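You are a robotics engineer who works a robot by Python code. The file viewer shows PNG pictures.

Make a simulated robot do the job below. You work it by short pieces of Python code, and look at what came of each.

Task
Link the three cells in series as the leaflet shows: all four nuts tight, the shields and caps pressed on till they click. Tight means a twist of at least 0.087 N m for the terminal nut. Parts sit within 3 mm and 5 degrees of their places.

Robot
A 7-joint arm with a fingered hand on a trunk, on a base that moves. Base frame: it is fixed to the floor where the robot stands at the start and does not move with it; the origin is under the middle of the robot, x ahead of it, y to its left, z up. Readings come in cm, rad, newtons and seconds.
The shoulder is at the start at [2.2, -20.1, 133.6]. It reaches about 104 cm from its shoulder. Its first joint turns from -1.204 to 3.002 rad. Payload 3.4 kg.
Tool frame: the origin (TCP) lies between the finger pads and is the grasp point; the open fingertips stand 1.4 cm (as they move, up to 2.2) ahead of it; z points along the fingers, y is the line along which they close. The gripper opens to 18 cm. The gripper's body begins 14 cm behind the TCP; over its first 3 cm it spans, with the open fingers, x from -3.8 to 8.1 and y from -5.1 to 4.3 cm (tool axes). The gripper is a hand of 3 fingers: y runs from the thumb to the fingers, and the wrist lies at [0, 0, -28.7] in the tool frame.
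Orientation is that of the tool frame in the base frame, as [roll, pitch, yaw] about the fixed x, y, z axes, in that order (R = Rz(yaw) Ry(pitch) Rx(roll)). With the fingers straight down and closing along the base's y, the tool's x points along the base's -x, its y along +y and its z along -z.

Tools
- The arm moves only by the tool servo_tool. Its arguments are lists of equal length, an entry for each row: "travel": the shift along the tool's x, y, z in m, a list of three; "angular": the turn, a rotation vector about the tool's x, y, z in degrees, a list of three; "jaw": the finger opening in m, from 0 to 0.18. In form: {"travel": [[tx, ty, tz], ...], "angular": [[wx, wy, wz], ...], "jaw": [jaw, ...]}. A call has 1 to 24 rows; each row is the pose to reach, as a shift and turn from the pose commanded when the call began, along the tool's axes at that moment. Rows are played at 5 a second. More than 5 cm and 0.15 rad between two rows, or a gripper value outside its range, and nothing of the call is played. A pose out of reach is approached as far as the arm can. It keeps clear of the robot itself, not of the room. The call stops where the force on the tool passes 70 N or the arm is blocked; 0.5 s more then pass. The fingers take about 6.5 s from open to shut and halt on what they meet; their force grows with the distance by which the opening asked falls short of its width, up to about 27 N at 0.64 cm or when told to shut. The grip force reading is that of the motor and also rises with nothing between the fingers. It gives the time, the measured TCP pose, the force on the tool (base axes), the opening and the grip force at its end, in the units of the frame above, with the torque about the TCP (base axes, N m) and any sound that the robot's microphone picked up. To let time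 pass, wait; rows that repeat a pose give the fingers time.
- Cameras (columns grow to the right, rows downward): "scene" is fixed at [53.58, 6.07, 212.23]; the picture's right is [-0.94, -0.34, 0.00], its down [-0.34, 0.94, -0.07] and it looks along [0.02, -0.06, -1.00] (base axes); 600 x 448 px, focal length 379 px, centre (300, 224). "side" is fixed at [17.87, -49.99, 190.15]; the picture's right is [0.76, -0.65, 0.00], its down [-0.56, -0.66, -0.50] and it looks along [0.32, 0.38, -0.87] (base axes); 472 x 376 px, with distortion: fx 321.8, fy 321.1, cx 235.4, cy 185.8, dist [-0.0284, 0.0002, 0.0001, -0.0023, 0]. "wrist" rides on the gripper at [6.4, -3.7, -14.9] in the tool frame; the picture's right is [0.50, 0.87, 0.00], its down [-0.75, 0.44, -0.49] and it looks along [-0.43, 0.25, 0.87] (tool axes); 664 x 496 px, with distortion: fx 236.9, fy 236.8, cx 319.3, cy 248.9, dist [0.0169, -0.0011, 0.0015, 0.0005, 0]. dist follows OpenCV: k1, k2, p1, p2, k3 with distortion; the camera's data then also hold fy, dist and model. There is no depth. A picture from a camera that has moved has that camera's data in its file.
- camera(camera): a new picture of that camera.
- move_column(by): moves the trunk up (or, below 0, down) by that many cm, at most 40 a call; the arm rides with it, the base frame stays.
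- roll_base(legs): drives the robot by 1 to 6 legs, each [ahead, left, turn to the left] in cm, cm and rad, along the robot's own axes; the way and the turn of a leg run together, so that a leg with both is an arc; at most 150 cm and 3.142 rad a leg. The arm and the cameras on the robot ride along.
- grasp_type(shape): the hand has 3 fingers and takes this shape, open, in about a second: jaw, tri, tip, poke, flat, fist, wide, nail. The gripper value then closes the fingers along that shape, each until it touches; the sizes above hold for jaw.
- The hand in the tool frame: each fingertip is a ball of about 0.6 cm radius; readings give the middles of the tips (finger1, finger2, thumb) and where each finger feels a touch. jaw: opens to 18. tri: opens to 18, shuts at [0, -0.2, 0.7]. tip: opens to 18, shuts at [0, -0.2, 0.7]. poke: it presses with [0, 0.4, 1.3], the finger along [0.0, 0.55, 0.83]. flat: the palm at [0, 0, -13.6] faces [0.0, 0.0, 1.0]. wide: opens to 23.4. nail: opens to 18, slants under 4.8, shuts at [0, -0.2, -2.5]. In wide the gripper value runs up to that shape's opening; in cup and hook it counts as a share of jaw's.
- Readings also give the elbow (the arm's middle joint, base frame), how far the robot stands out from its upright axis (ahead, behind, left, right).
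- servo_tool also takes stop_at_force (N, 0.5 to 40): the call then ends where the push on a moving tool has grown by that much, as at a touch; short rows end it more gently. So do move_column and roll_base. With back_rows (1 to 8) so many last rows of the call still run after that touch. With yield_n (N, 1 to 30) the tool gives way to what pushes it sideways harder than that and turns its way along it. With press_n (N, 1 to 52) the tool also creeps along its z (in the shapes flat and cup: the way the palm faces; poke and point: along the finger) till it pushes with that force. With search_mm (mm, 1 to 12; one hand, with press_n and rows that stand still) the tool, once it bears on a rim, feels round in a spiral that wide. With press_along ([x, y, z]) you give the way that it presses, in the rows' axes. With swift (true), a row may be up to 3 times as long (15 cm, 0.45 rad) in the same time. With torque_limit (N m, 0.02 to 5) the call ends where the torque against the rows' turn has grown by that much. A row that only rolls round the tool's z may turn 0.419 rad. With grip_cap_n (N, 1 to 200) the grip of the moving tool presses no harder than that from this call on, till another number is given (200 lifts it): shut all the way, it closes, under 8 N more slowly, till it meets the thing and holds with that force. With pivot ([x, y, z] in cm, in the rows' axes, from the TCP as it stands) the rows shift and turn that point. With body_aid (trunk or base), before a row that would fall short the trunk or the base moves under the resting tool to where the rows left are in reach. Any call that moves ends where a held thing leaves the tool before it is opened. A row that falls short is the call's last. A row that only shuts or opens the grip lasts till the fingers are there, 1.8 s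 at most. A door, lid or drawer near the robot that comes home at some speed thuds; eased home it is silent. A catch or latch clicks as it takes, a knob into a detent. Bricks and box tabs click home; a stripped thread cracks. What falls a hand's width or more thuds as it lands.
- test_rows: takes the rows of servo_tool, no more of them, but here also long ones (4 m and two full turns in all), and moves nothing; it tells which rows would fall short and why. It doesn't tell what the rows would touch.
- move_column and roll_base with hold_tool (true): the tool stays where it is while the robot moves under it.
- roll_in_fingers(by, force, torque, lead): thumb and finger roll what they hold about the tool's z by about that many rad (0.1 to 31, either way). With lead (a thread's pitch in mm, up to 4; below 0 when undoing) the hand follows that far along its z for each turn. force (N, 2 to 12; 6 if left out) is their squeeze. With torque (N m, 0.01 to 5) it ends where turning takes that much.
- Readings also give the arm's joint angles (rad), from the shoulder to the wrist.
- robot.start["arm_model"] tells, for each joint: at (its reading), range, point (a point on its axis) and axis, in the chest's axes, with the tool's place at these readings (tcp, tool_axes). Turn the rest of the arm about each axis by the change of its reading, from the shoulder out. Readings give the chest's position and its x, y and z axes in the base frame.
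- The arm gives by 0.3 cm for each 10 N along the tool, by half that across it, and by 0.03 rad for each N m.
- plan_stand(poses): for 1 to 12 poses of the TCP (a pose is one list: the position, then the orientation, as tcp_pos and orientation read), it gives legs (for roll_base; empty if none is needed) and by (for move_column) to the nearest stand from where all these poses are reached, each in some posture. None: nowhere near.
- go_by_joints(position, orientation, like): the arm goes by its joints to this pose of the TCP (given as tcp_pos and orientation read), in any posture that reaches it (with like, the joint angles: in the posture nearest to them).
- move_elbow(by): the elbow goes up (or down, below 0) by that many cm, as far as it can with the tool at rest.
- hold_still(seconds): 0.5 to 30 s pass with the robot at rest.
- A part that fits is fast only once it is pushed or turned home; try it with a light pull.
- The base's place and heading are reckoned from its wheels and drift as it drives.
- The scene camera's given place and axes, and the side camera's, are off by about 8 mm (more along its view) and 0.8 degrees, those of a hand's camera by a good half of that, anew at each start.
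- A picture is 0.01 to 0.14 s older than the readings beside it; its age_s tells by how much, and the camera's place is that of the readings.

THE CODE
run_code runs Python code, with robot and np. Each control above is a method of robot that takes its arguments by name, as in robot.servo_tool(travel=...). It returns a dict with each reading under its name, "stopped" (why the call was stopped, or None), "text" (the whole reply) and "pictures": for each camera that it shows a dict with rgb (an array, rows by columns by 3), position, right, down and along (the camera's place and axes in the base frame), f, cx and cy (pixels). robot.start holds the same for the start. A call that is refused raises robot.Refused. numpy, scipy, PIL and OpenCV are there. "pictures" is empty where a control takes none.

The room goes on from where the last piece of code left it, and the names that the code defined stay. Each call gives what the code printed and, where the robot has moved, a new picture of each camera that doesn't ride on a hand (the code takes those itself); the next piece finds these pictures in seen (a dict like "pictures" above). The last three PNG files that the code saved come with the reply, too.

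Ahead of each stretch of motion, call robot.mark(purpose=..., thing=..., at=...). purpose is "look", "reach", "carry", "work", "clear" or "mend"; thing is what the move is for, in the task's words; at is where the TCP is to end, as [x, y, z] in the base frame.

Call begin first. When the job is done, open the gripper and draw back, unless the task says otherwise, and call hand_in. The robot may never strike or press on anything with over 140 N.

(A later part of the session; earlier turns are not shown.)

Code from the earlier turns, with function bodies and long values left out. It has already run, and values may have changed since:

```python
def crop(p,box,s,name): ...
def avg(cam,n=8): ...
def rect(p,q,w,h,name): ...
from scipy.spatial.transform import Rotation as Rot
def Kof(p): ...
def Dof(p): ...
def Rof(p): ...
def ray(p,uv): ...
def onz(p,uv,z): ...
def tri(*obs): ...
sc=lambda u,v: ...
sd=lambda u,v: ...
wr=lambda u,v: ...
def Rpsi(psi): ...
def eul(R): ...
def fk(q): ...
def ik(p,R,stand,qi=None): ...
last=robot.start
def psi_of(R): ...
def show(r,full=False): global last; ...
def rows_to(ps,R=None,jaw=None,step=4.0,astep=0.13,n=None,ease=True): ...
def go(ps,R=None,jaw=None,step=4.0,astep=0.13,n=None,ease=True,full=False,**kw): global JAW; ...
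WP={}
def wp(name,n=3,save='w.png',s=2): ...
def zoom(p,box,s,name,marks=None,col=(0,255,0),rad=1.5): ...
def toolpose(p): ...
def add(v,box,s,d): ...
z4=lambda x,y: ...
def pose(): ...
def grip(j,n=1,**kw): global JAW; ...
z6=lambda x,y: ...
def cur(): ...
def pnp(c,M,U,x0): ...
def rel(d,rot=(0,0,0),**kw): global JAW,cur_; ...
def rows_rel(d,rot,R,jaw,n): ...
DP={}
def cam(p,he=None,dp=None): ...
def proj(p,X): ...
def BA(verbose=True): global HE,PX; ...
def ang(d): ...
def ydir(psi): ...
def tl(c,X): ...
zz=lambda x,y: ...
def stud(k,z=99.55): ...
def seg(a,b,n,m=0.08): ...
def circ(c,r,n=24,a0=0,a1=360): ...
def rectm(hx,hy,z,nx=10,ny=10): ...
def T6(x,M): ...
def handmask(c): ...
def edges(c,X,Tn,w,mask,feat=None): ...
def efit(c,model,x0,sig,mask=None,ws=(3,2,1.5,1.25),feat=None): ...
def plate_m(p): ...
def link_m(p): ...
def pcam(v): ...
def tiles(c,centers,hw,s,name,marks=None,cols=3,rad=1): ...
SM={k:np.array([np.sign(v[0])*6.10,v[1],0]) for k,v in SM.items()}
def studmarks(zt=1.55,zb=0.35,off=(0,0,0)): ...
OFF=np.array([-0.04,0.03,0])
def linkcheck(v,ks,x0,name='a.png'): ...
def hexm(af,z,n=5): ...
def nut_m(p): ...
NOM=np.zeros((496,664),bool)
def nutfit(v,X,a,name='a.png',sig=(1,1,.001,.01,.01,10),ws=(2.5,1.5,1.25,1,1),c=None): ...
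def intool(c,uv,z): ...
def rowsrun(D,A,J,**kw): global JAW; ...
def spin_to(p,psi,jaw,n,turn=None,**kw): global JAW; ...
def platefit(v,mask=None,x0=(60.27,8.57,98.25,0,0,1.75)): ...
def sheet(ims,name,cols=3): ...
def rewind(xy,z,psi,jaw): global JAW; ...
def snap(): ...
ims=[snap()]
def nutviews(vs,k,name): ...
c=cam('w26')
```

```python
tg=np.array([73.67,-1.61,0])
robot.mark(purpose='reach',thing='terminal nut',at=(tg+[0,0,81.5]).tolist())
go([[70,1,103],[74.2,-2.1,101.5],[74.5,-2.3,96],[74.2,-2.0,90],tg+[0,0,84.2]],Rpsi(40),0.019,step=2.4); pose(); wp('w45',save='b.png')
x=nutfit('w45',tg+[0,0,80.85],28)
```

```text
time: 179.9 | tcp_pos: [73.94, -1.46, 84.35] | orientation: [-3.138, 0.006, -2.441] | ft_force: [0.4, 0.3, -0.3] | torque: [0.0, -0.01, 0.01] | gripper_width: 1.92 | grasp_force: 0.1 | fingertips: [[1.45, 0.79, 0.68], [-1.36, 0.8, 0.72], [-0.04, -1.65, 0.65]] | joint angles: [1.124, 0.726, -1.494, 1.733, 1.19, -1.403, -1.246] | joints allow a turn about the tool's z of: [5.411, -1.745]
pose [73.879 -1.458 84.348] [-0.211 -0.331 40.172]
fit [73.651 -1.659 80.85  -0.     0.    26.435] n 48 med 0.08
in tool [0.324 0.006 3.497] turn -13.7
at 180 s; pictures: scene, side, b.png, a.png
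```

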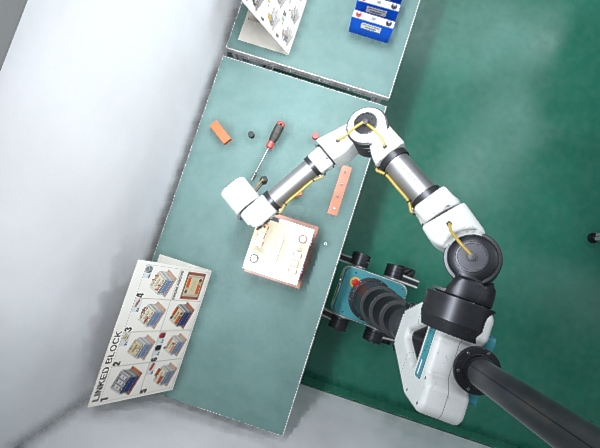

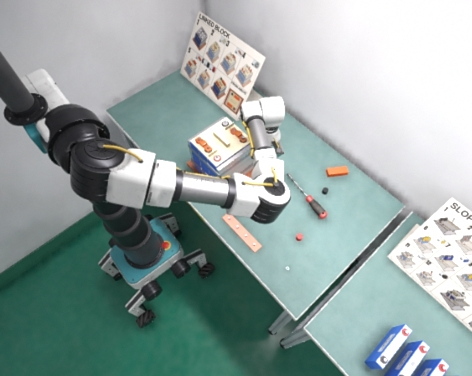

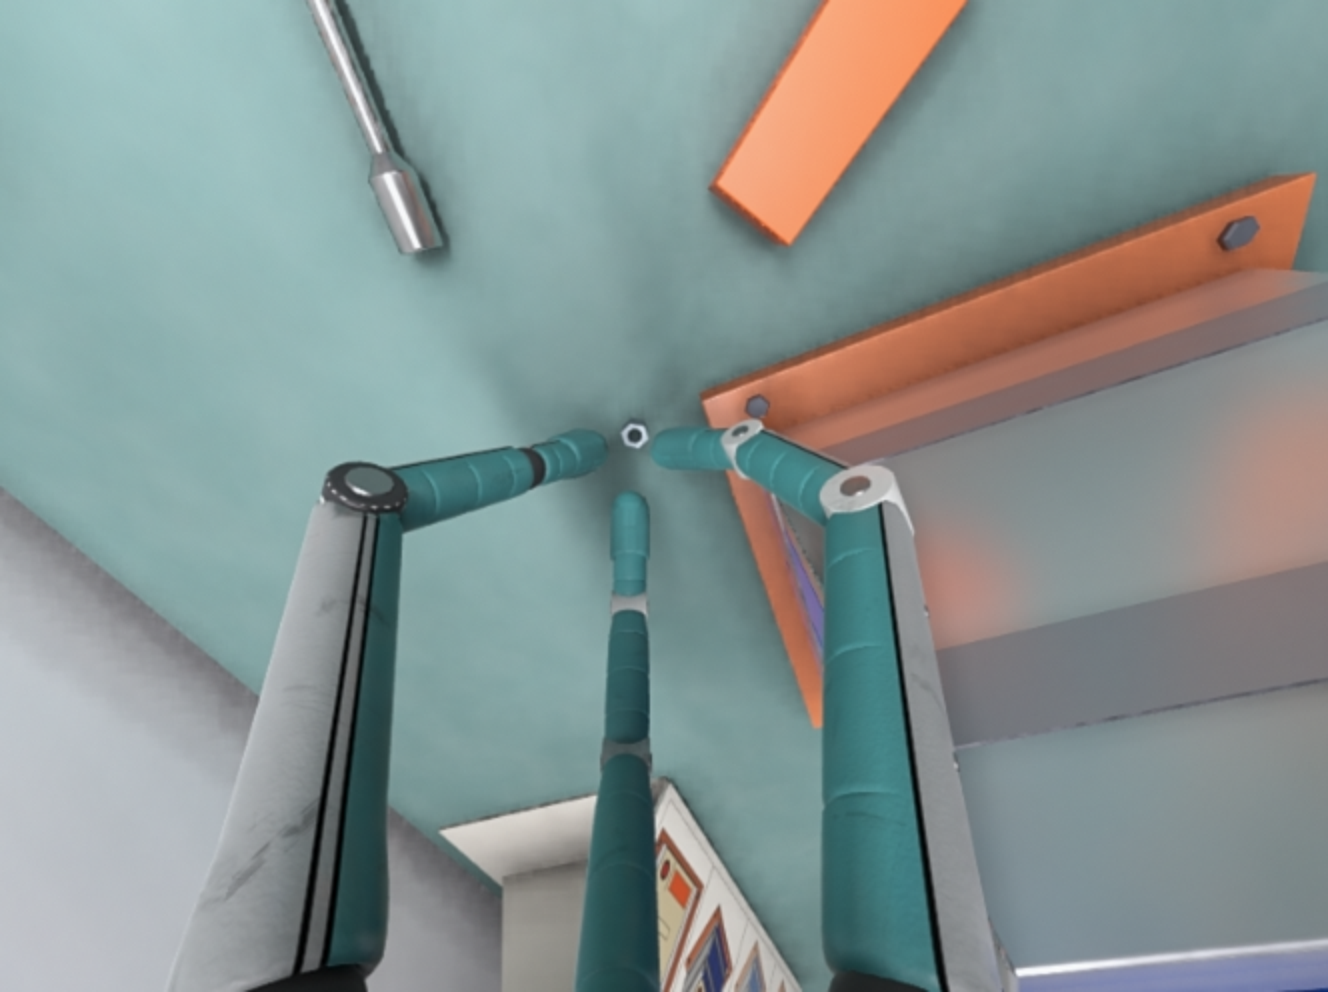

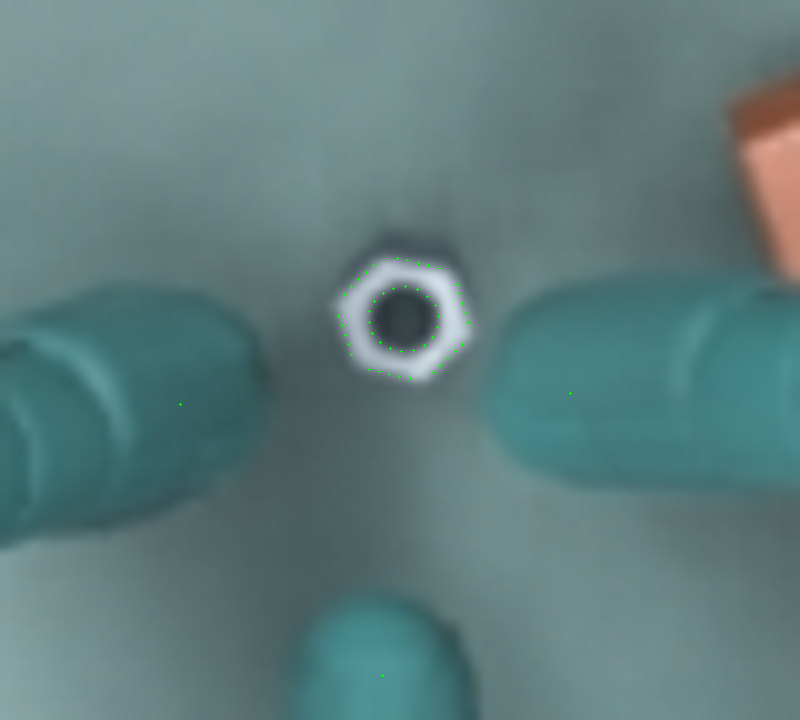

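```python
def picknut(v,x,dpsi):
    c=cam(v);d=x[:3]-c['T'];h=c['T'][2]-81.5
    zs=[h*0.35,h*0.65,h-0.45,h-0.2,h,h+0.15,h+0.3,h+0.45]
    r=rowsrun([[d[0],d[1],-z] for z in zs],[-dpsi*min(1,(i+1)/3) for i in range(8)],0.017,stop_at_force=2.5);t,R=pose();wp('t',2,None)
    x=nutfit('t',x[:3],x[5]);ims=[zoom(WP['t'],(295,213,335,253),9,None)]
    if t[2]<81.75 and np.linalg.norm(tl(cam('t'),x[:3])[:2])<0.25:
        rowsrun([[0,0,-0.05]],[0],0.0,grip_cap_n=5);ims.append(snap())
        robot.mark(purpose='carry',thing='terminal nut',at=NEXT.tolist())
        rel([[0,0,0.6],[0,0,1.4],[0,0,2.6]]);ims.append(snap())
    sheet(ims,'a.png')
NEXT=stud('FM',100.7);picknut('w45',x,-5)
```

```text
time: 182.3 | tcp_pos: [73.7, -1.61, 81.55] | orientation: [-3.138, -0.001, -2.529] | ft_force: [-0.1, 0.0, 1.0] | torque: [0.0, -0.02, -0.03] | gripper_width: 1.76 | grasp_force: 0.1 | fingertips: [[1.29, 0.7, 0.68], [-1.19, 0.66, 0.76], [-0.01, -1.51, 0.65]] | touch: [[1.16, 0.9, 1.43], -, -] | joint angles: [1.077, 0.707, -1.501, 1.688, 1.152, -1.368, -1.173] | joints allow a turn about the tool's z of: [5.411, -1.92] | stopped in row 8: the force on the tool changed by as much as was asked; the commanded pose now lies on the row's line, as far along as the tool got
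pose [73.617 -1.604 81.488] [-0.225 -0.002 35.113]
fit [73.672 -1.627 80.85   0.    -0.    27.808] n 48 med 0.12
in tool [-0.032 -0.048  0.638] turn -7.3
time: 183.6 | tcp_pos: [73.73, -1.61, 81.4] | orientation: [-3.138, -0.001, -2.529] | ft_force: [0.8, -0.5, 1.1] | torque: [0.02, -0.02, 0.02] | gripper_width: 0.8 | grasp_force: 5.0 | fingertips: [[0.85, 0.47, 0.64], [-0.7, 0.52, 0.73], [-0.03, -0.89, 0.73]] | touch: [[0.53, 0.3, 0.73], [-0.52, 0.33, 0.73], [0.0, -0.53, 0.76]] | joint angles: [1.079, 0.705, -1.499, 1.681, 1.154, -1.367, -1.175] | joints allow a turn about the tool's z of: [5.411, -1.92]
time: 185.1 | tcp_pos: [73.79, -1.67, 83.99] | orientation: [-3.138, -0.001, -2.529] | ft_force: [0.1, -0.7, 1.2] | torque: [0.01, -0.02, 0.01] | gripper_width: 0.8 | grasp_force: 5.2 | fingertips: [[0.85, 0.47, 0.64], [-0.7, 0.52, 0.73], [-0.03, -0.89, 0.73]] | touch: [[0.49, 0.39, 0.67], [-0.36, 0.3, 0.7], [0.03, -0.35, 0.73]] | joint angles: [1.105, 0.724, -1.48, 1.728, 1.178, -1.41, -1.162] | joints allow a turn about the tool's z of: [5.411, -1.92]
at 185 s; pictures: scene, side, a.png
```

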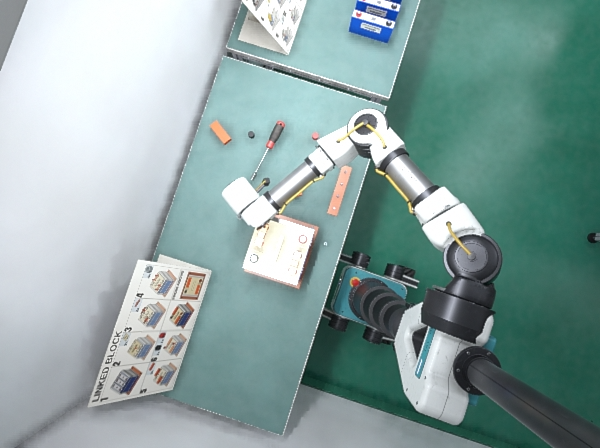

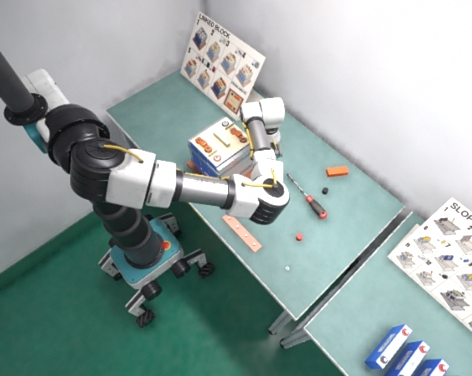

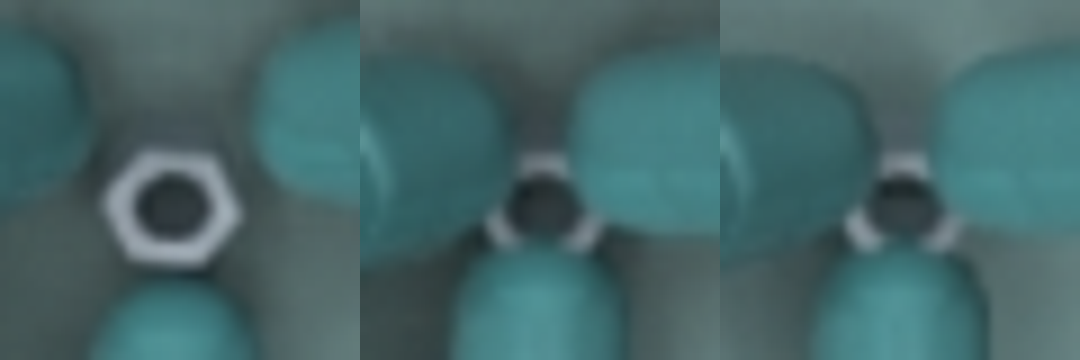

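```python
def hover(k,v):
    pose();wp(v,save=None);platefit(v);c=pcam(v);S=SM[k]+OFF+[0,0,1.58]
    zoom(c,(285,200,345,260),12,'c.png',np.vstack([proj(c,S),proj(c,c['T']+c['RT']@[0,0,0.63])]),rad=1);print('stud',tl(c,S),proj(c,S),'axis px',proj(c,c['T']+c['RT']@[0,0,0.63]))
go([[74.2,-2,92],[74.2,-1.9,101]],Rpsi(42),step=3.2)
go([[72,1,103.8],[68,6.5,104],stud('FM',102.9)],Rpsi(80),step=2.4);hover('FM','w46')
```

```text
time: 187.1 | tcp_pos: [74.14, -2.01, 100.87] | orientation: [-3.14, 0.005, -2.414] | ft_force: [-0.3, 0.0, 0.6] | torque: [0.02, -0.02, -0.02] | gripper_width: 0.79 | grasp_force: 4.7 | fingertips: [[0.77, 0.55, 0.81], [-0.7, 0.52, 0.73], [-0.03, -0.89, 0.73]] | touch: [[0.41, 0.37, 0.72], [-0.38, 0.3, 0.71], [0.01, -0.43, 0.74]] | joint angles: [1.33, 0.789, -1.354, 1.876, 1.41, -1.658, -1.237] | joints allow a turn about the tool's z of: [4.363, -1.745]
time: 189.5 | tcp_pos: [66.25, 8.73, 102.98] | orientation: [3.133, 0.004, -1.737] | ft_force: [0.0, 0.7, -0.5] | torque: [-0.02, 0.0, -0.01] | gripper_width: 0.78 | grasp_force: 4.4 | fingertips: [[0.8, 0.46, 0.7], [-0.7, 0.52, 0.73], [-0.03, -0.89, 0.73]] | touch: [[0.59, 0.33, 0.73], [-0.38, 0.3, 0.7], [0.02, -0.37, 0.66]] | joint angles: [1.367, 0.672, -1.381, 2.101, 1.463, -1.705, -1.566] | joints allow a turn about the tool's z of: [4.538, -1.396]
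pose [ 66.186   8.755 102.904] [ 0.411 -0.168 80.434]
fit [60.205  8.616 98.179  0.16  -0.027  1.742] n 80 med 0.11
stud [-0.073 -0.085  3.142] [[314.074 222.885]] axis px [[314.89  236.174]]
at 189 s; pictures: scene, side, c.png
```

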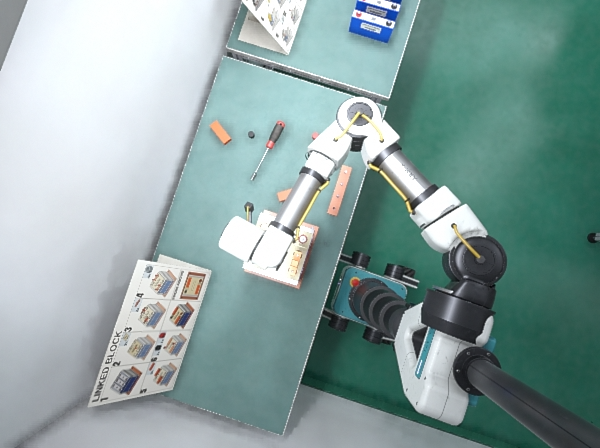

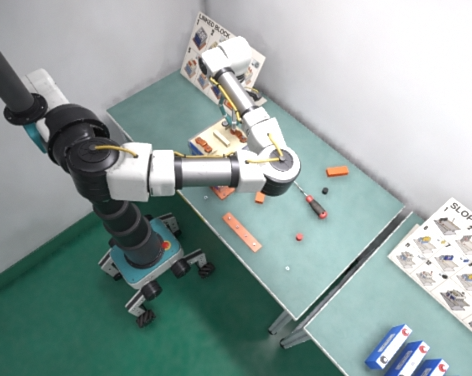

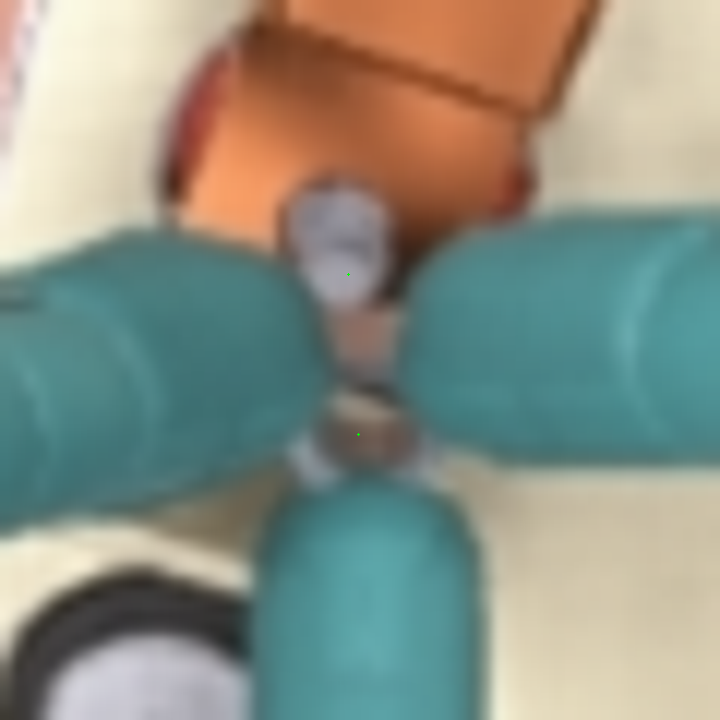

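```python
def setnut(v,k,us,un,turn=40):
    c=cam(v);n=intool(c,un,0.63);zs=c['T'][2]-99.83;s=intool(c,us,zs);d=c['RT']@(s-n);print(n,s,d)
    h=c['T'][2]-101.26
    r=rel([[d[0],d[1],-z] for z in (h*0.4,h-0.45,h-0.15,h+0.05,h+0.25,h+0.45,h+0.6,h+0.75,h+0.9,h+1.05)],stop_at_force=2.5);t,R=pose();ims=[snap()]
    ok=t[2]<100.95
    if ok:
        robot.mark(purpose='work',thing='terminal nut',at=t.tolist())
        r=rowsrun([[0,0,-0.02*(i+1)] for i in range(5)],[turn/5*(i+1) for i in range(5)],0.0,torque_limit=0.06);pose();ims.append(snap())
    sheet(ims,'a.png');return ok
setnut('w46','FM',(313.4,223.0),(315.5,235.8))
```

```text
[0.05  0.024 0.63 ] [-0.084 -0.142  3.074] [ 0.17   0.114 -2.445]
time: 192.0 | tcp_pos: [66.42, 8.91, 100.68] | orientation: [3.134, 0.001, -1.739] | ft_force: [0.3, 0.3, 1.4] | torque: [-0.01, -0.01, -0.01] | gripper_width: 0.77 | grasp_force: 5.0 | fingertips: [[0.71, 0.55, 0.74], [-0.7, 0.52, 0.73], [-0.03, -0.89, 0.73]] | touch: [[0.56, 0.3, 0.71], [-0.39, 0.32, 0.78], [0.0, -0.35, 0.74]] | joint angles: [1.332, 0.668, -1.405, 2.089, 1.414, -1.677, -1.576] | joints allow a turn about the tool's z of: [4.538, -1.396] | stopped in row 10: the force on the tool changed by as much as was asked; the commanded pose now lies on the row's line, as far along as the tool got
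pose [ 66.381   8.829 100.603] [ 0.411 -0.145 80.34 ]
time: 193.5 | tcp_pos: [66.38, 8.87, 100.68] | orientation: [3.136, -0.005, -2.44] | ft_force: [0.2, 1.3, -0.1] | torque: [0.0, 0.01, -0.01] | gripper_width: 0.73 | grasp_force: 5.4 | fingertips: [[0.71, 0.55, 0.74], [-0.7, 0.52, 0.73], [-0.03, -0.89, 0.73]] | touch: [[0.42, 0.23, 0.67], [-0.52, 0.23, 0.75], [0.01, -0.38, 0.7]] | joint angles: [1.295, 0.663, -1.363, 2.091, 1.398, -1.707, -0.88] | joints allow a turn about the tool's z of: [3.84, -2.094]
pose [ 66.373   8.836 100.657] [ 0.303  0.184 40.272]
at 194 s; pictures: scene, side, a.png
```

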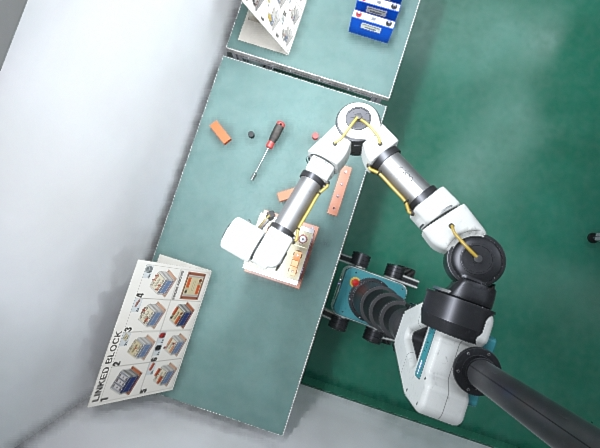

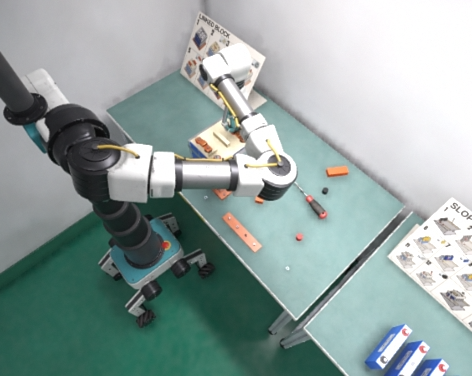

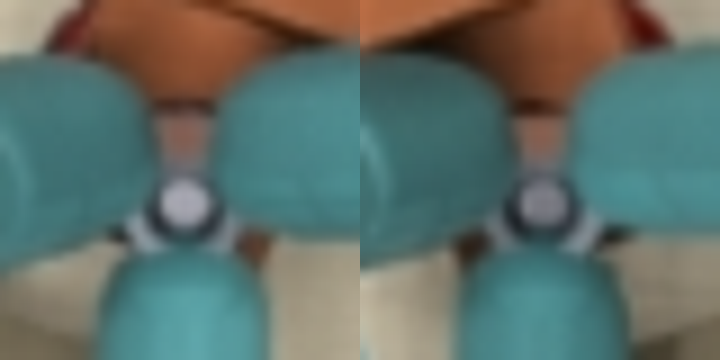

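```python
robot.mark(purpose='clear',thing='terminal nut',at=stud('FM',103.5).tolist())
rel([[0,0,0],[0,0,0.05],[0,0,0.6],[0,0,1.6],[0,0,3]],jaw=0.015);wp('w47',save=None);zoom(WP['w47'],(255,120,385,250),7,'b.png')
tg=np.array([51.47,-37.96,0])
robot.mark(purpose='reach',thing='terminal nut',at=(tg+[0,0,81.5]).tolist())
go([[63.5,-3,104.5],[57,-21,99],tg+[0,0,84.2]],Rpsi(4.5),0.019,step=3.8); pose(); wp('w48',save=None)
x=nutfit('w48',tg+[0,0,80.85],4.5)
```

```text
time: 195.6 | tcp_pos: [66.28, 8.87, 103.5] | orientation: [3.134, -0.005, -2.438] | ft_force: [0.1, -0.5, 0.4] | torque: [-0.02, 0.01, -0.01] | gripper_width: 1.47 | grasp_force: 0.0 | fingertips: [[1.22, 0.6, 0.74], [-1.24, 0.67, 0.72], [-0.01, -1.43, 0.65]] | joint angles: [1.335, 0.661, -1.328, 2.1, 1.456, -1.745, -0.869] | joints allow a turn about the tool's z of: [3.84, -2.094]
time: 199.5 | tcp_pos: [51.39, -37.96, 84.54] | orientation: [-3.141, 0.002, -3.057] | ft_force: [-0.4, 0.4, -0.5] | torque: [-0.01, 0.03, 0.03] | gripper_width: 1.87 | grasp_force: 0.0 | fingertips: [[1.43, 0.8, 0.63], [-1.46, 0.76, 0.73], [0.03, -1.54, 0.65]] | joint angles: [0.855, 1.621, -1.456, 1.993, 1.318, -1.011, -1.203] | joints allow a turn about the tool's z of: [4.189, -1.745]
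pose [ 51.469 -37.955  84.536] [-0.152 -0.077  4.804]
fit [ 51.418 -37.924  80.85    0.     -0.      5.727] n 48 med 0.07
in tool [0.053 0.045 3.686] turn 0.9
at 199 s; pictures: scene, side, b.png, a.png
```

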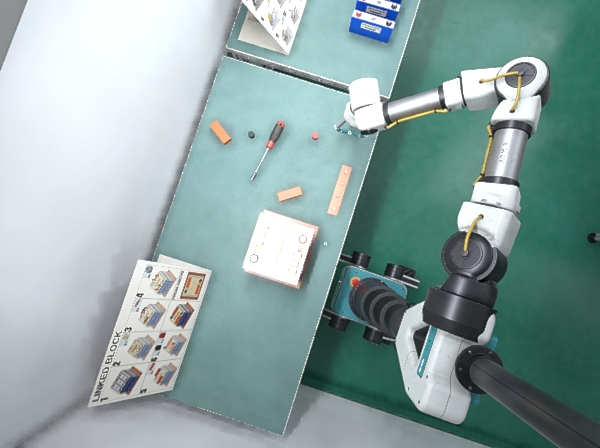

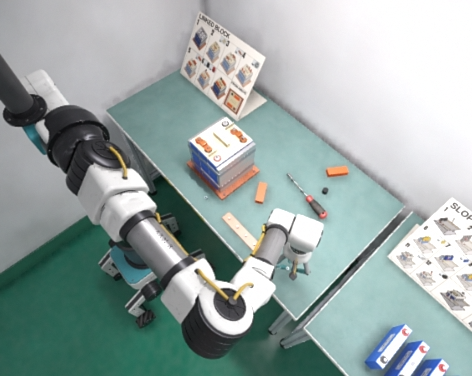

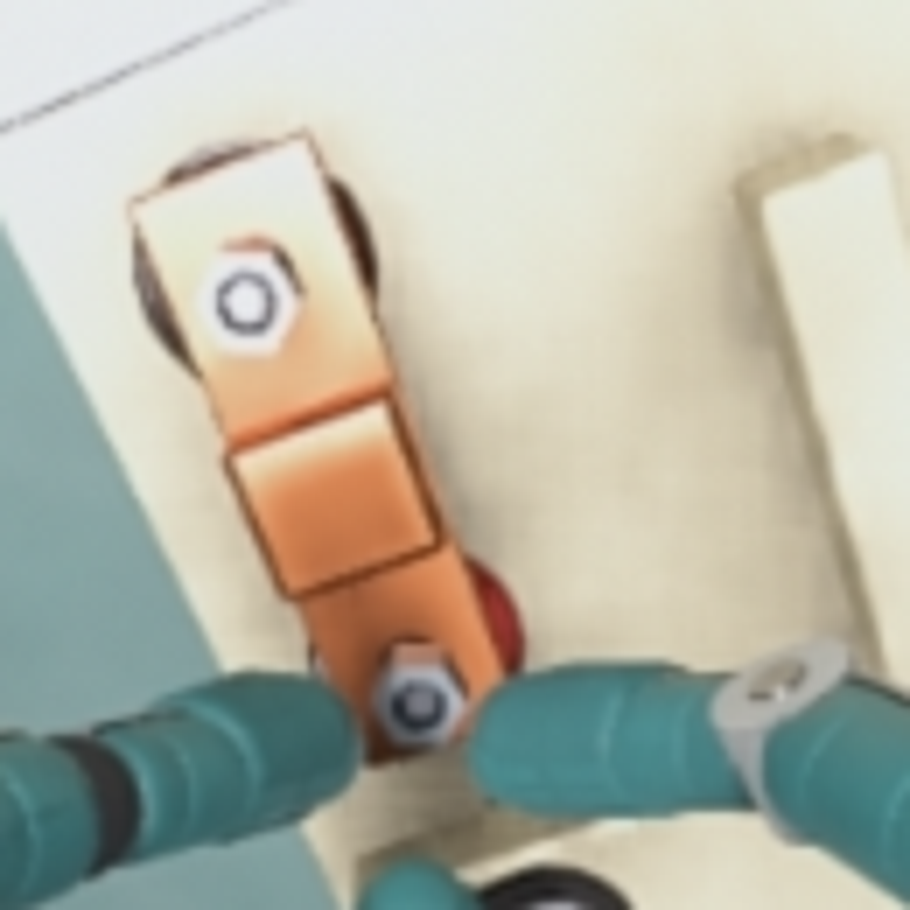

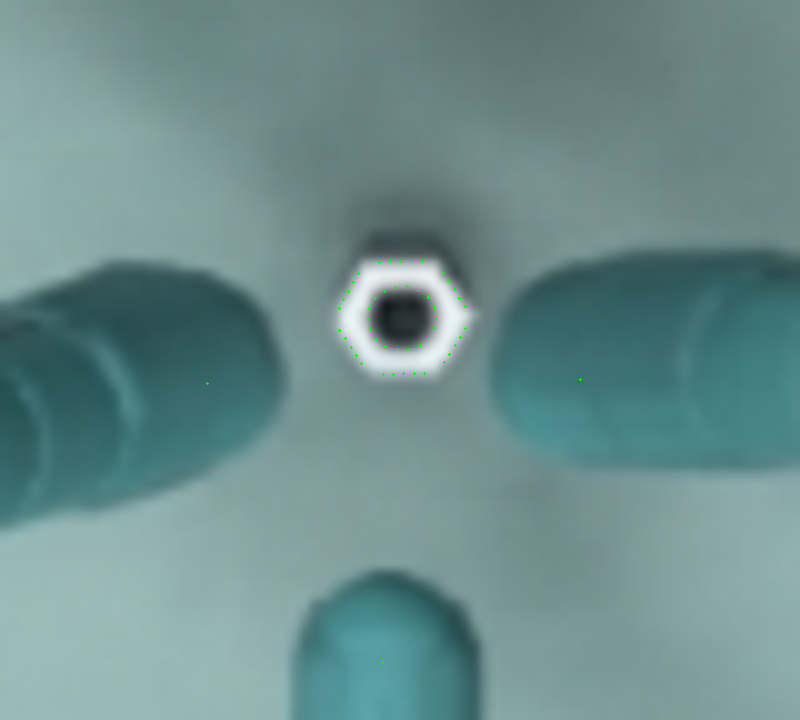

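```python
NEXT=stud('NL',100.7);picknut('w48',x,0.5)
if 0.5<last['gripper_width']<1.1:
    go([[53,-33,95],[56.5,-20,103],[58,-4,105],[56.5,8,104.5],stud('NL',102.9)],Rpsi(-40),step=3.4);hover('NL','w49')
```

```text
time: 201.7 | tcp_pos: [51.49, -37.95, 81.47] | orientation: [-3.141, 0.002, -3.057] | ft_force: [0.4, 0.3, 1.2] | torque: [0.03, 0.0, -0.03] | gripper_width: 1.74 | grasp_force: 0.1 | fingertips: [[1.23, 0.74, 0.73], [-1.18, 0.82, 0.74], [0.0, -1.49, 0.72]] | touch: [[1.25, 0.76, 1.41], [-1.25, 0.71, 1.55], -] | joint angles: [0.815, 1.574, -1.482, 1.943, 1.281, -0.953, -1.189] | joints allow a turn about the tool's z of: [4.189, -1.745] | stopped in row 7: the force on the tool changed by as much as was asked; the commanded pose now lies on the row's line, as far along as the tool got
pose [ 51.474 -37.959  81.477] [-0.126 -0.111  4.84 ]
fit [ 51.418 -37.934  80.85   -0.      0.      5.358] n 48 med 0.07
in tool [0.056 0.031 0.626] turn 0.5
time: 202.8 | tcp_pos: [51.51, -37.9, 81.44] | orientation: [-3.139, 0.002, -3.058] | ft_force: [0.1, -0.3, 0.0] | torque: [0.02, -0.03, 0.05] | gripper_width: 0.72 | grasp_force: 5.3 | fingertips: [[0.94, 0.51, 0.66], [-0.77, 0.49, 0.67], [0.03, -0.79, 0.74]] | touch: [[0.51, 0.3, 0.74], [-0.55, 0.2, 0.68], [0.02, -0.44, 0.73]] | joint angles: [0.815, 1.574, -1.482, 1.944, 1.279, -0.953, -1.187] | joints allow a turn about the tool's z of: [4.189, -1.745]
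time: 204.1 | tcp_pos: [51.51, -37.78, 83.86] | orientation: [-3.139, 0.002, -3.058] | ft_force: [-0.5, -0.3, 0.1] | torque: [0.02, 0.03, -0.01] | gripper_width: 0.7 | grasp_force: 5.2 | fingertips: [[0.94, 0.51, 0.66], [-0.77, 0.49, 0.67], [0.03, -0.79, 0.74]] | touch: [[0.47, 0.35, 0.68], [-0.42, 0.3, 0.69], [0.03, -0.42, 0.63]] | joint angles: [0.833, 1.611, -1.45, 1.986, 1.307, -0.998, -1.196] | joints allow a turn about the tool's z of: [4.189, -1.745]
time: 208.8 | tcp_pos: [53.95, 13.43, 102.99] | orientation: [3.14, 0.001, 2.447] | ft_force: [-0.5, 0.6, -0.1] | torque: [-0.01, -0.02, 0.0] | gripper_width: 0.63 | grasp_force: 5.2 | fingertips: [[0.94, 0.51, 0.66], [-0.77, 0.49, 0.67], [0.03, -0.79, 0.74]] | touch: [[0.46, 0.2, 0.71], [-0.48, 0.28, 0.64], [-0.05, -0.42, 0.71]] | joint angles: [1.328, 0.625, -1.395, 2.435, 1.461, -1.745, 0.908] | joints allow a turn about the tool's z of: [2.094, -3.84]
pose [ 53.882  13.322 102.998] [  0.018  -0.053 -39.785]
fit [60.252  8.6   98.241 -0.341 -0.325  1.54 ] n 101 med 0.22
stud [0.031 0.171 3.242] [[317.342 222.812]] axis px [[314.89  236.174]]
at 209 s; pictures: scene, side, a.png, c.png
```

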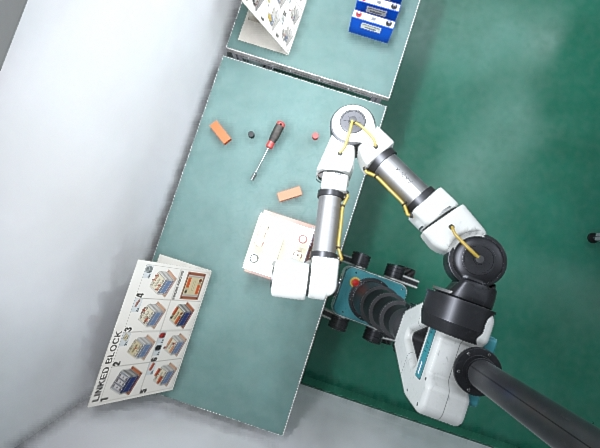

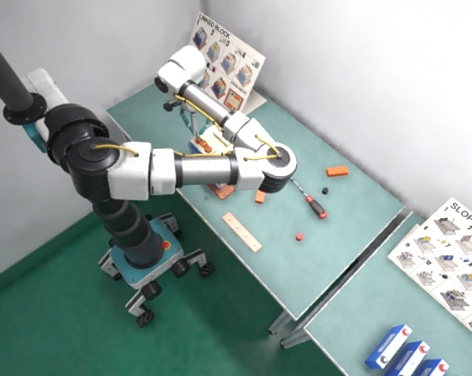

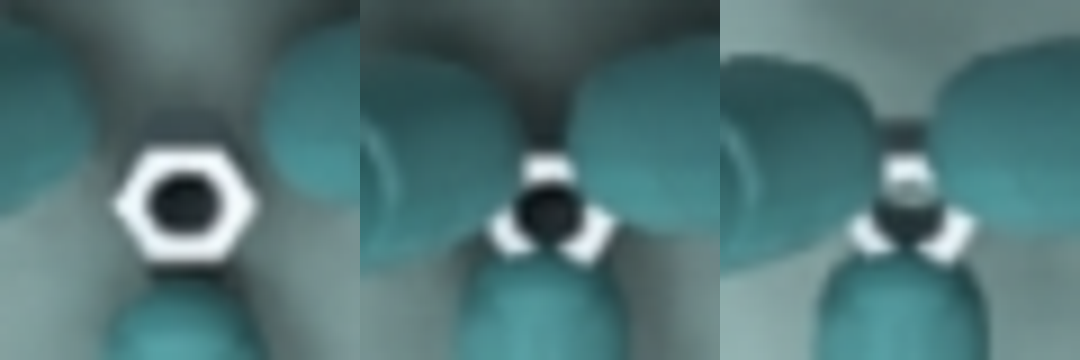

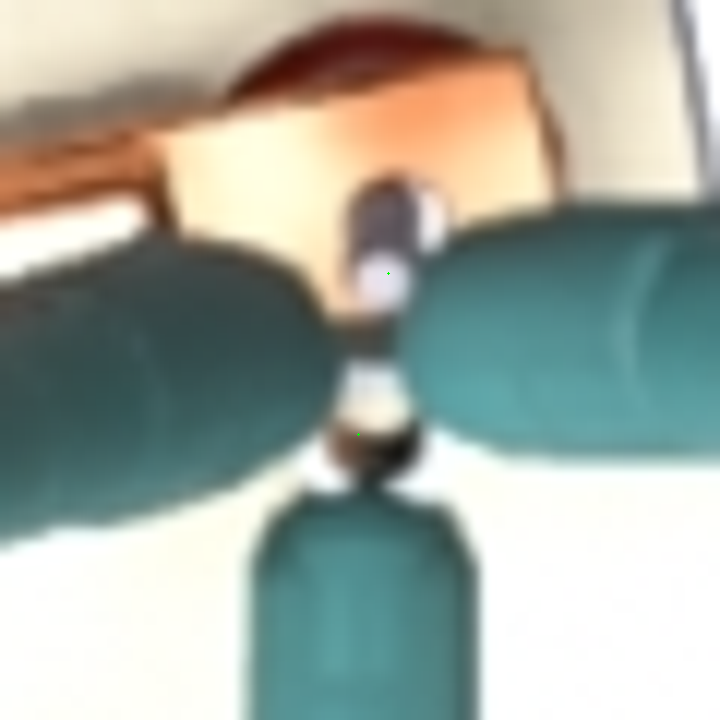

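```python
ok=setnut('w49','NL',(316.8,223.3),(316.1,236.9))
```

```text
[-0.008  0.109  0.63 ] [-0.002  0.138  3.168] [ 0.017  0.026 -2.538]
time: 211.4 | tcp_pos: [53.95, 13.38, 100.72] | orientation: [3.138, -0.001, 2.447] | ft_force: [2.2, 0.6, 1.4] | torque: [0.01, -0.01, -0.01] | gripper_width: 0.72 | grasp_force: 4.5 | fingertips: [[0.94, 0.51, 0.66], [-0.97, 0.48, 0.66], [0.03, -0.79, 0.74]] | touch: [[0.52, 0.26, 0.68], [-0.49, 0.25, 0.7], [-0.01, -0.39, 0.73]] | joint angles: [1.285, 0.63, -1.435, 2.426, 1.384, -1.723, 0.89] | joints allow a turn about the tool's z of: [2.094, -3.84] | stopped in row 10: the force on the tool changed by as much as was asked; the commanded pose now lies on the row's line, as far along as the tool got
pose [ 53.946  13.371 100.67 ] [  0.098   0.007 -39.754]
time: 213.3 | tcp_pos: [53.9, 13.39, 100.71] | orientation: [3.141, 0.0, 1.75] | ft_force: [1.4, 1.3, 0.8] | torque: [0.0, -0.08, 0.05] | gripper_width: 0.75 | grasp_force: 5.1 | fingertips: [[0.94, 0.51, 0.66], [-0.77, 0.6, 0.68], [0.03, -0.79, 0.74]] | touch: [[0.6, 0.29, 0.62], [-0.76, 0.44, 0.7], [0.13, -0.39, 0.6]] | joint angles: [1.243, 0.623, -1.395, 2.428, 1.374, -1.761, 1.581] | joints allow a turn about the tool's z of: [1.396, -4.538] | stopped in row 5: the torque grew by the amount asked; the commanded pose is now the measured one
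pose [ 53.84   13.354 100.743] [ -0.097  -0.029 -79.67 ]
at 213 s; pictures: scene, side, a.png
```

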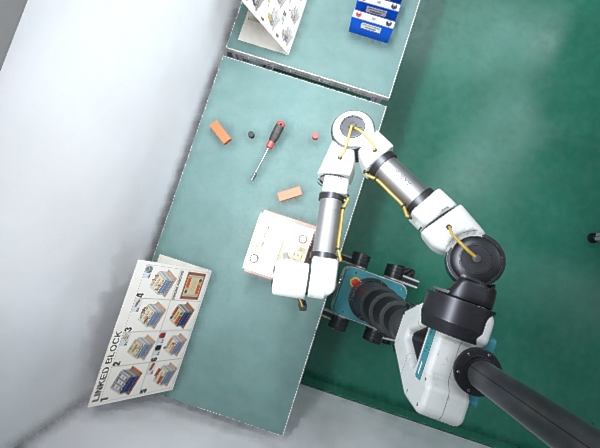

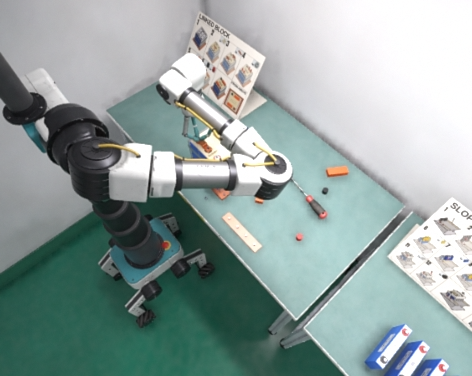

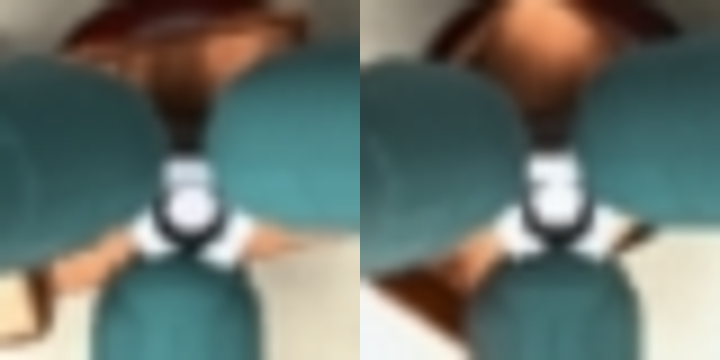

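```python
robot.mark(purpose='clear',thing='terminal nut',at=stud('NL',105).tolist())
rel([[0.05,0.05,0],[0.05,0.1,0.1],[0,0.1,0.7],[0,0,2],[0,0,4.3]],jaw=0.015);wp('w50',save=None);zoom(WP['w50'],(200,170,400,350),5,'c.png')
zoom(WP['w36'],(375,245,440,365),9,'a.png');zoom(WP['w29'],(205,345,360,435),7,'b.png')
```

```text
time: 215.5 | tcp_pos: [54.0, 13.19, 105.16] | orientation: [3.141, -0.002, 1.75] | ft_force: [0.0, -0.2, 0.1] | torque: [-0.03, -0.02, -0.01] | gripper_width: 1.57 | grasp_force: 0.1 | fingertips: [[1.22, 0.55, 0.68], [-1.18, 0.68, 0.7], [-0.01, -1.42, 0.67]] | joint angles: [1.377, 0.625, -1.374, 2.438, 1.525, -1.747, 1.613] | joints allow a turn about the tool's z of: [1.396, -4.538]
at 216 s; pictures: scene, side, c.png, a.png, b.png
```

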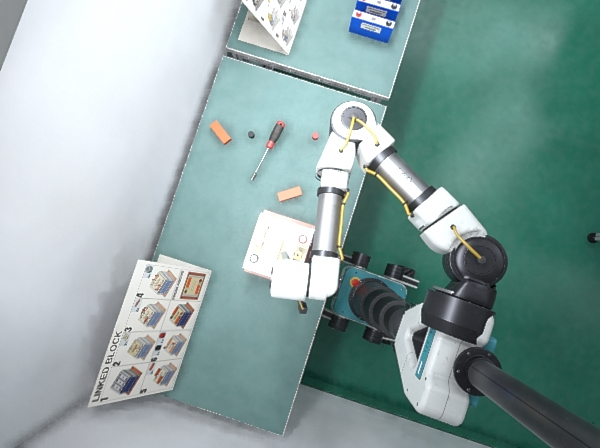

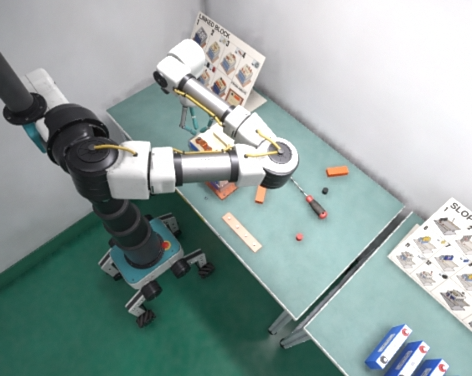

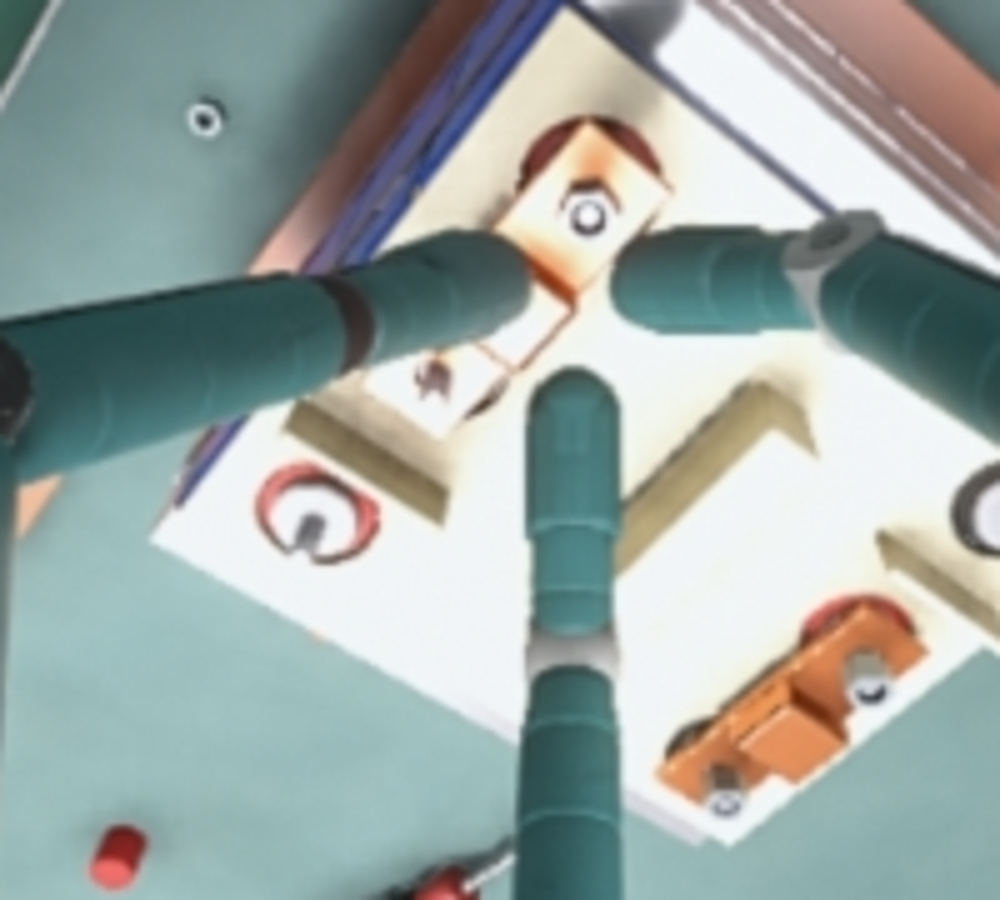

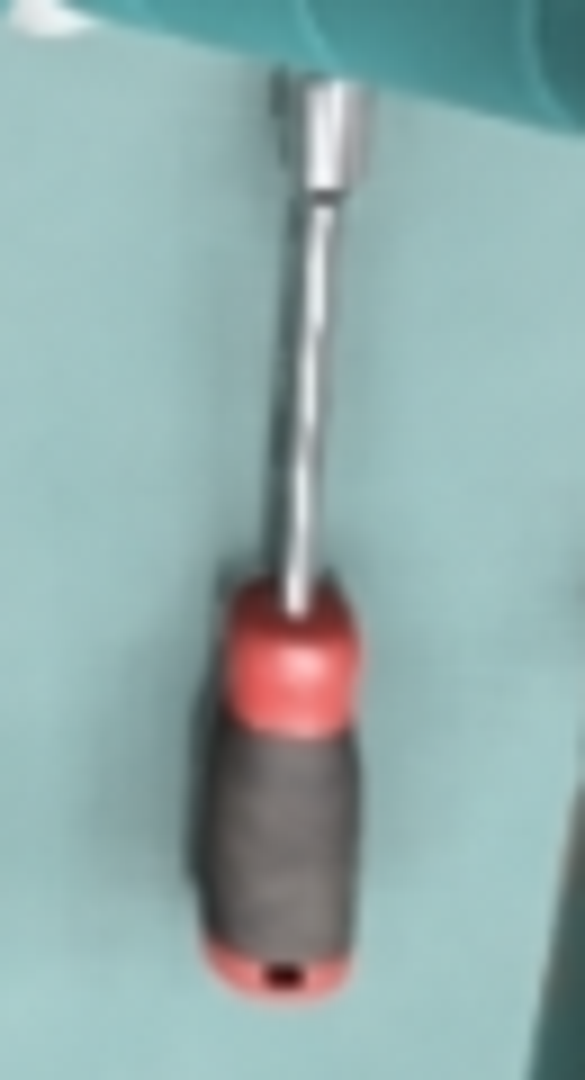

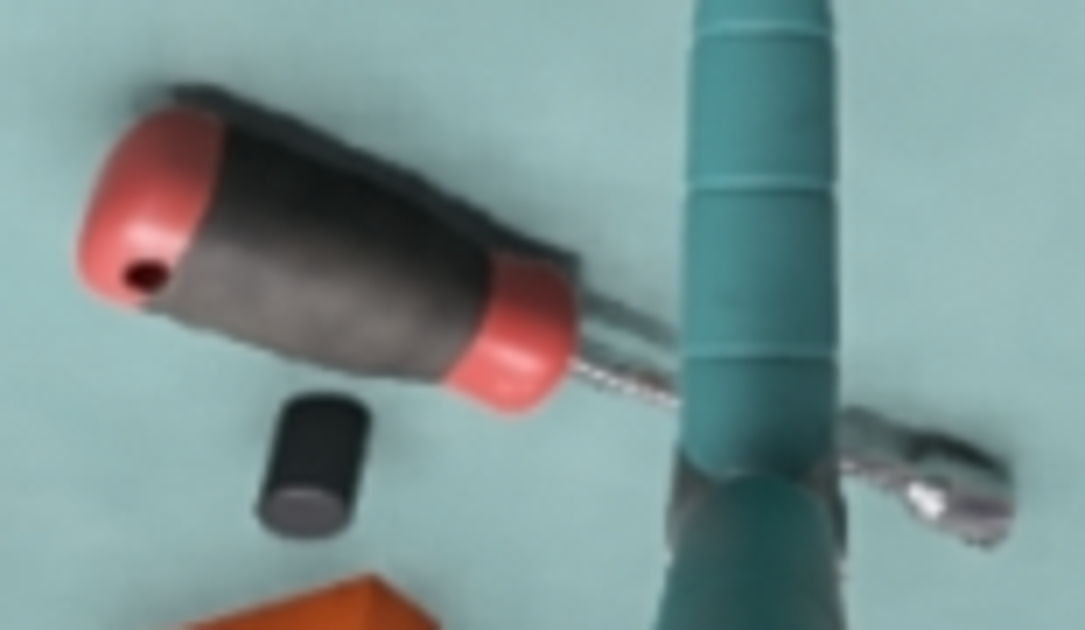

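```python
h=lambda x,y:(x/2,y/2)
E=tri((cam('w14'),h(508,173)),(cam('w45'),h(420,247)),(cam('w34'),h(381,384)),(cam('w43'),h(765,31)));print('socket end',E)
J=tri((cam('w34'),h(185,266)),(cam('w36'),(375+296/9,245+612/9)),(cam('w18'),h(183,241)),(cam('w26'),h(88,361)));print('junction',J)
print('hole',tri((cam('w36'),(375+284/9,245+975/9)),(cam('w29'),(205+146/7,345+276/7)),(cam('w1'),h(598,523))))
ax=(E[0]-J[0]);print(np.linalg.norm(ax),ax/np.linalg.norm(ax),ang(ax))
c=cam('w36')
for a,b in [((226,660),(362,660)),((205,860),(360,860)),((203,940),(354,940)),((287,130),(368,130))]:
    A,B=[onz(c,(375+u[0]/9,245+u[1]/9),81.45) for u in (a,b)];print((A+B)/2,np.linalg.norm(A-B))
print('butt',onz(cam('w1'),h(590,513),81.45),onz(cam('w3'),h(22,416),81.45))
print('nb leaflet',onz(cam('w1'),h(373,457),80.1),onz(cam('w1'),h(340,575),80.1),onz(cam('w23'),h(80,677),80.1),onz(cam('w29'),h(28,657),80.1))
print('nb table',tri((cam('w1'),h(543,78)),(cam('w23'),h(424,66))),tri((cam('w1'),h(373,457)),(cam('w23'),h(80,677))),tri((cam('w1'),h(155,215)),(cam('w0'),h(347,494))))
def Rdrv(al,az):
    z=np.array([np.cos(np.radians(az))*np.cos(np.radians(al)),np.sin(np.radians(az))*np.cos(np.radians(al)),-np.sin(np.radians(al))])
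    y=-np.array([np.cos(np.radians(az))*np.sin(np.radians(al)),np.sin(np.radians(az))*np.sin(np.radians(al)),np.cos(np.radians(al))])
    return np.c_[np.cross(y,z),y,z]
RZ=lambda a:Rot.from_euler('z',a,degrees=True).as_matrix()
qi=np.array(last['joint angles'])
for st in [(23,-10,0,0),(22,-12,0,0)]:
    print(st)
    for nm,p,R in [('nutC',(46.5,1.9,81.5),Rpsi(40)),('nutC up',(46,1.9,102),Rpsi(40)),('NM',(54,8.4,101),Rpsi(0)),('drv0',(75.3,-30,81.5),Rdrv(32,84)),('drv+',(75.3,-30,81.5),Rdrv(32,84)@RZ(120)),('drv-',(75.3,-30,81.5),Rdrv(32,84)@RZ(-120)),('NLd',(54,13.4,120),Rpsi(0)),('FMd',(66.4,8.8,120),Rpsi(0)),('sh2',(94,-23,82),Rpsi(-30)),('red',(62.5,-32.6,82),Rpsi(0))]:
        q,e,el=ik(p,R,st,np.r_[qi[:6],0]); print('  ',nm,q.round(2),round(e,2),el.round(0))
```

```text
socket end (array([ 78.283, -10.866,  80.344]), [0.13, 0.17, 0.16, 0.14])
junction (array([ 76.381, -22.683,  81.781]), [0.15, 0.25, 0.08, 0.19])
hole (array([ 75.089, -32.244,  83.08 ]), [0.06, 0.23, 0.22])
12.054781406833273 [ 0.158  0.98  -0.119] 80.9
[ 76.468 -24.718  81.45 ] 2.7921719625649764
[ 75.763 -30.758  81.45 ] 3.3925796622890507
[ 75.467 -33.403  81.45 ] 3.394423284283521
[ 78.003 -11.823  81.45 ] 1.426281719788886
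butt [ 75.238 -33.546  81.45 ] [ 75.493 -34.605  81.45 ]
nb leaflet [ 81.648 -57.792  80.1  ] [100.679 -57.04   80.1  ] [ 81.689 -57.798  80.1  ] [ 81.488 -57.69   80.1  ]
nb table (array([ 42.241, -54.628,  80.71 ]), [0.1, 0.1]) (array([ 81.624, -57.781,  80.133]), [0.0, 0.0]) (array([ 64.418, -74.112,  88.017]), [0.05, 0.05])
(23, -10, 0, 0)
   nutC [ 1.08  0.14 -1.96  2.18  0.91 -1.5  -0.11] 0.0 [ 58. -33. 115.]
   nutC up [ 1.75  0.07 -1.77  2.43  1.54 -1.31  0.08] 0.01 [ 63. -29. 140.]
   NM [ 1.68 -0.01 -1.75  2.11  1.57 -1.36  0.53] 0.0 [ 63. -26. 137.]
   drv0 [ 0.62  0.9  -1.2   1.07 -0.67  1.06 -2.03] 0.0 [ 41. -58. 113.]
   drv+ [ 0.43  0.84 -0.64  1.4   1.97 -1.16 -2.57] 0.01 [ 39. -57. 110.]
   drv- [ 0.38  0.79 -0.54  1.4   1.9  -1.22 -0.45] 0.0 [ 38. -56. 109.]
   NLd [ 2.05 -0.1  -1.5   1.87  2.04 -1.45  0.38] 0.0 [ 58. -23. 152.]
   FMd [ 2.    0.02 -1.58  1.69  1.99 -1.51  0.09] 0.0 [ 60. -27. 150.]
   sh2 [ 1.19  0.22 -1.47  0.84  1.29 -1.33 -0.41] 0.0 [ 61. -35. 120.]
   red [ 0.87  1.04 -1.49  2.22  0.97 -1.36 -0.35] 0.0 [ 42. -62. 120.]
(22, -12, 0, 0)
   nutC [ 1.09  0.1  -1.94  2.12  0.94 -1.49 -0.13] 0.0 [ 58. -33. 115.]
   nutC up [ 1.74  0.03 -1.76  2.36  1.56 -1.32  0.05] 0.0 [ 62. -30. 140.]
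   NM [ 1.66 -0.05 -1.74  2.03  1.58 -1.37  0.5 ] 0.0 [ 62. -27. 137.]
   drv0 [ 0.62  0.86 -1.17  1.06 -0.71  1.05 -1.99] 0.0 [ 41. -59. 112.]
   drv+ [ 0.39  0.74 -0.51  1.4   1.84 -1.22 -2.51] 0.01 [ 38. -57. 108.]
   drv- [ 0.41  0.76 -0.55  1.4   1.87 -1.2  -0.42] 0.0 [ 38. -57. 108.]
   NLd [ 2.04 -0.14 -1.5   1.79  2.03 -1.46  0.35] 0.0 [ 57. -23. 151.]
   FMd [ 1.98 -0.04 -1.58  1.61  1.98 -1.52  0.06] 0.0 [ 59. -27. 149.]
   sh2 [ 1.2   0.13 -1.46  0.69  1.29 -1.33 -0.47] 0.0 [ 60. -34. 120.]
   red [ 0.92  0.99 -1.53  2.19  0.98 -1.37 -0.32] 0.0 [ 43. -62. 120.]
at 216 s; pictures: none, as the robot has not moved
```

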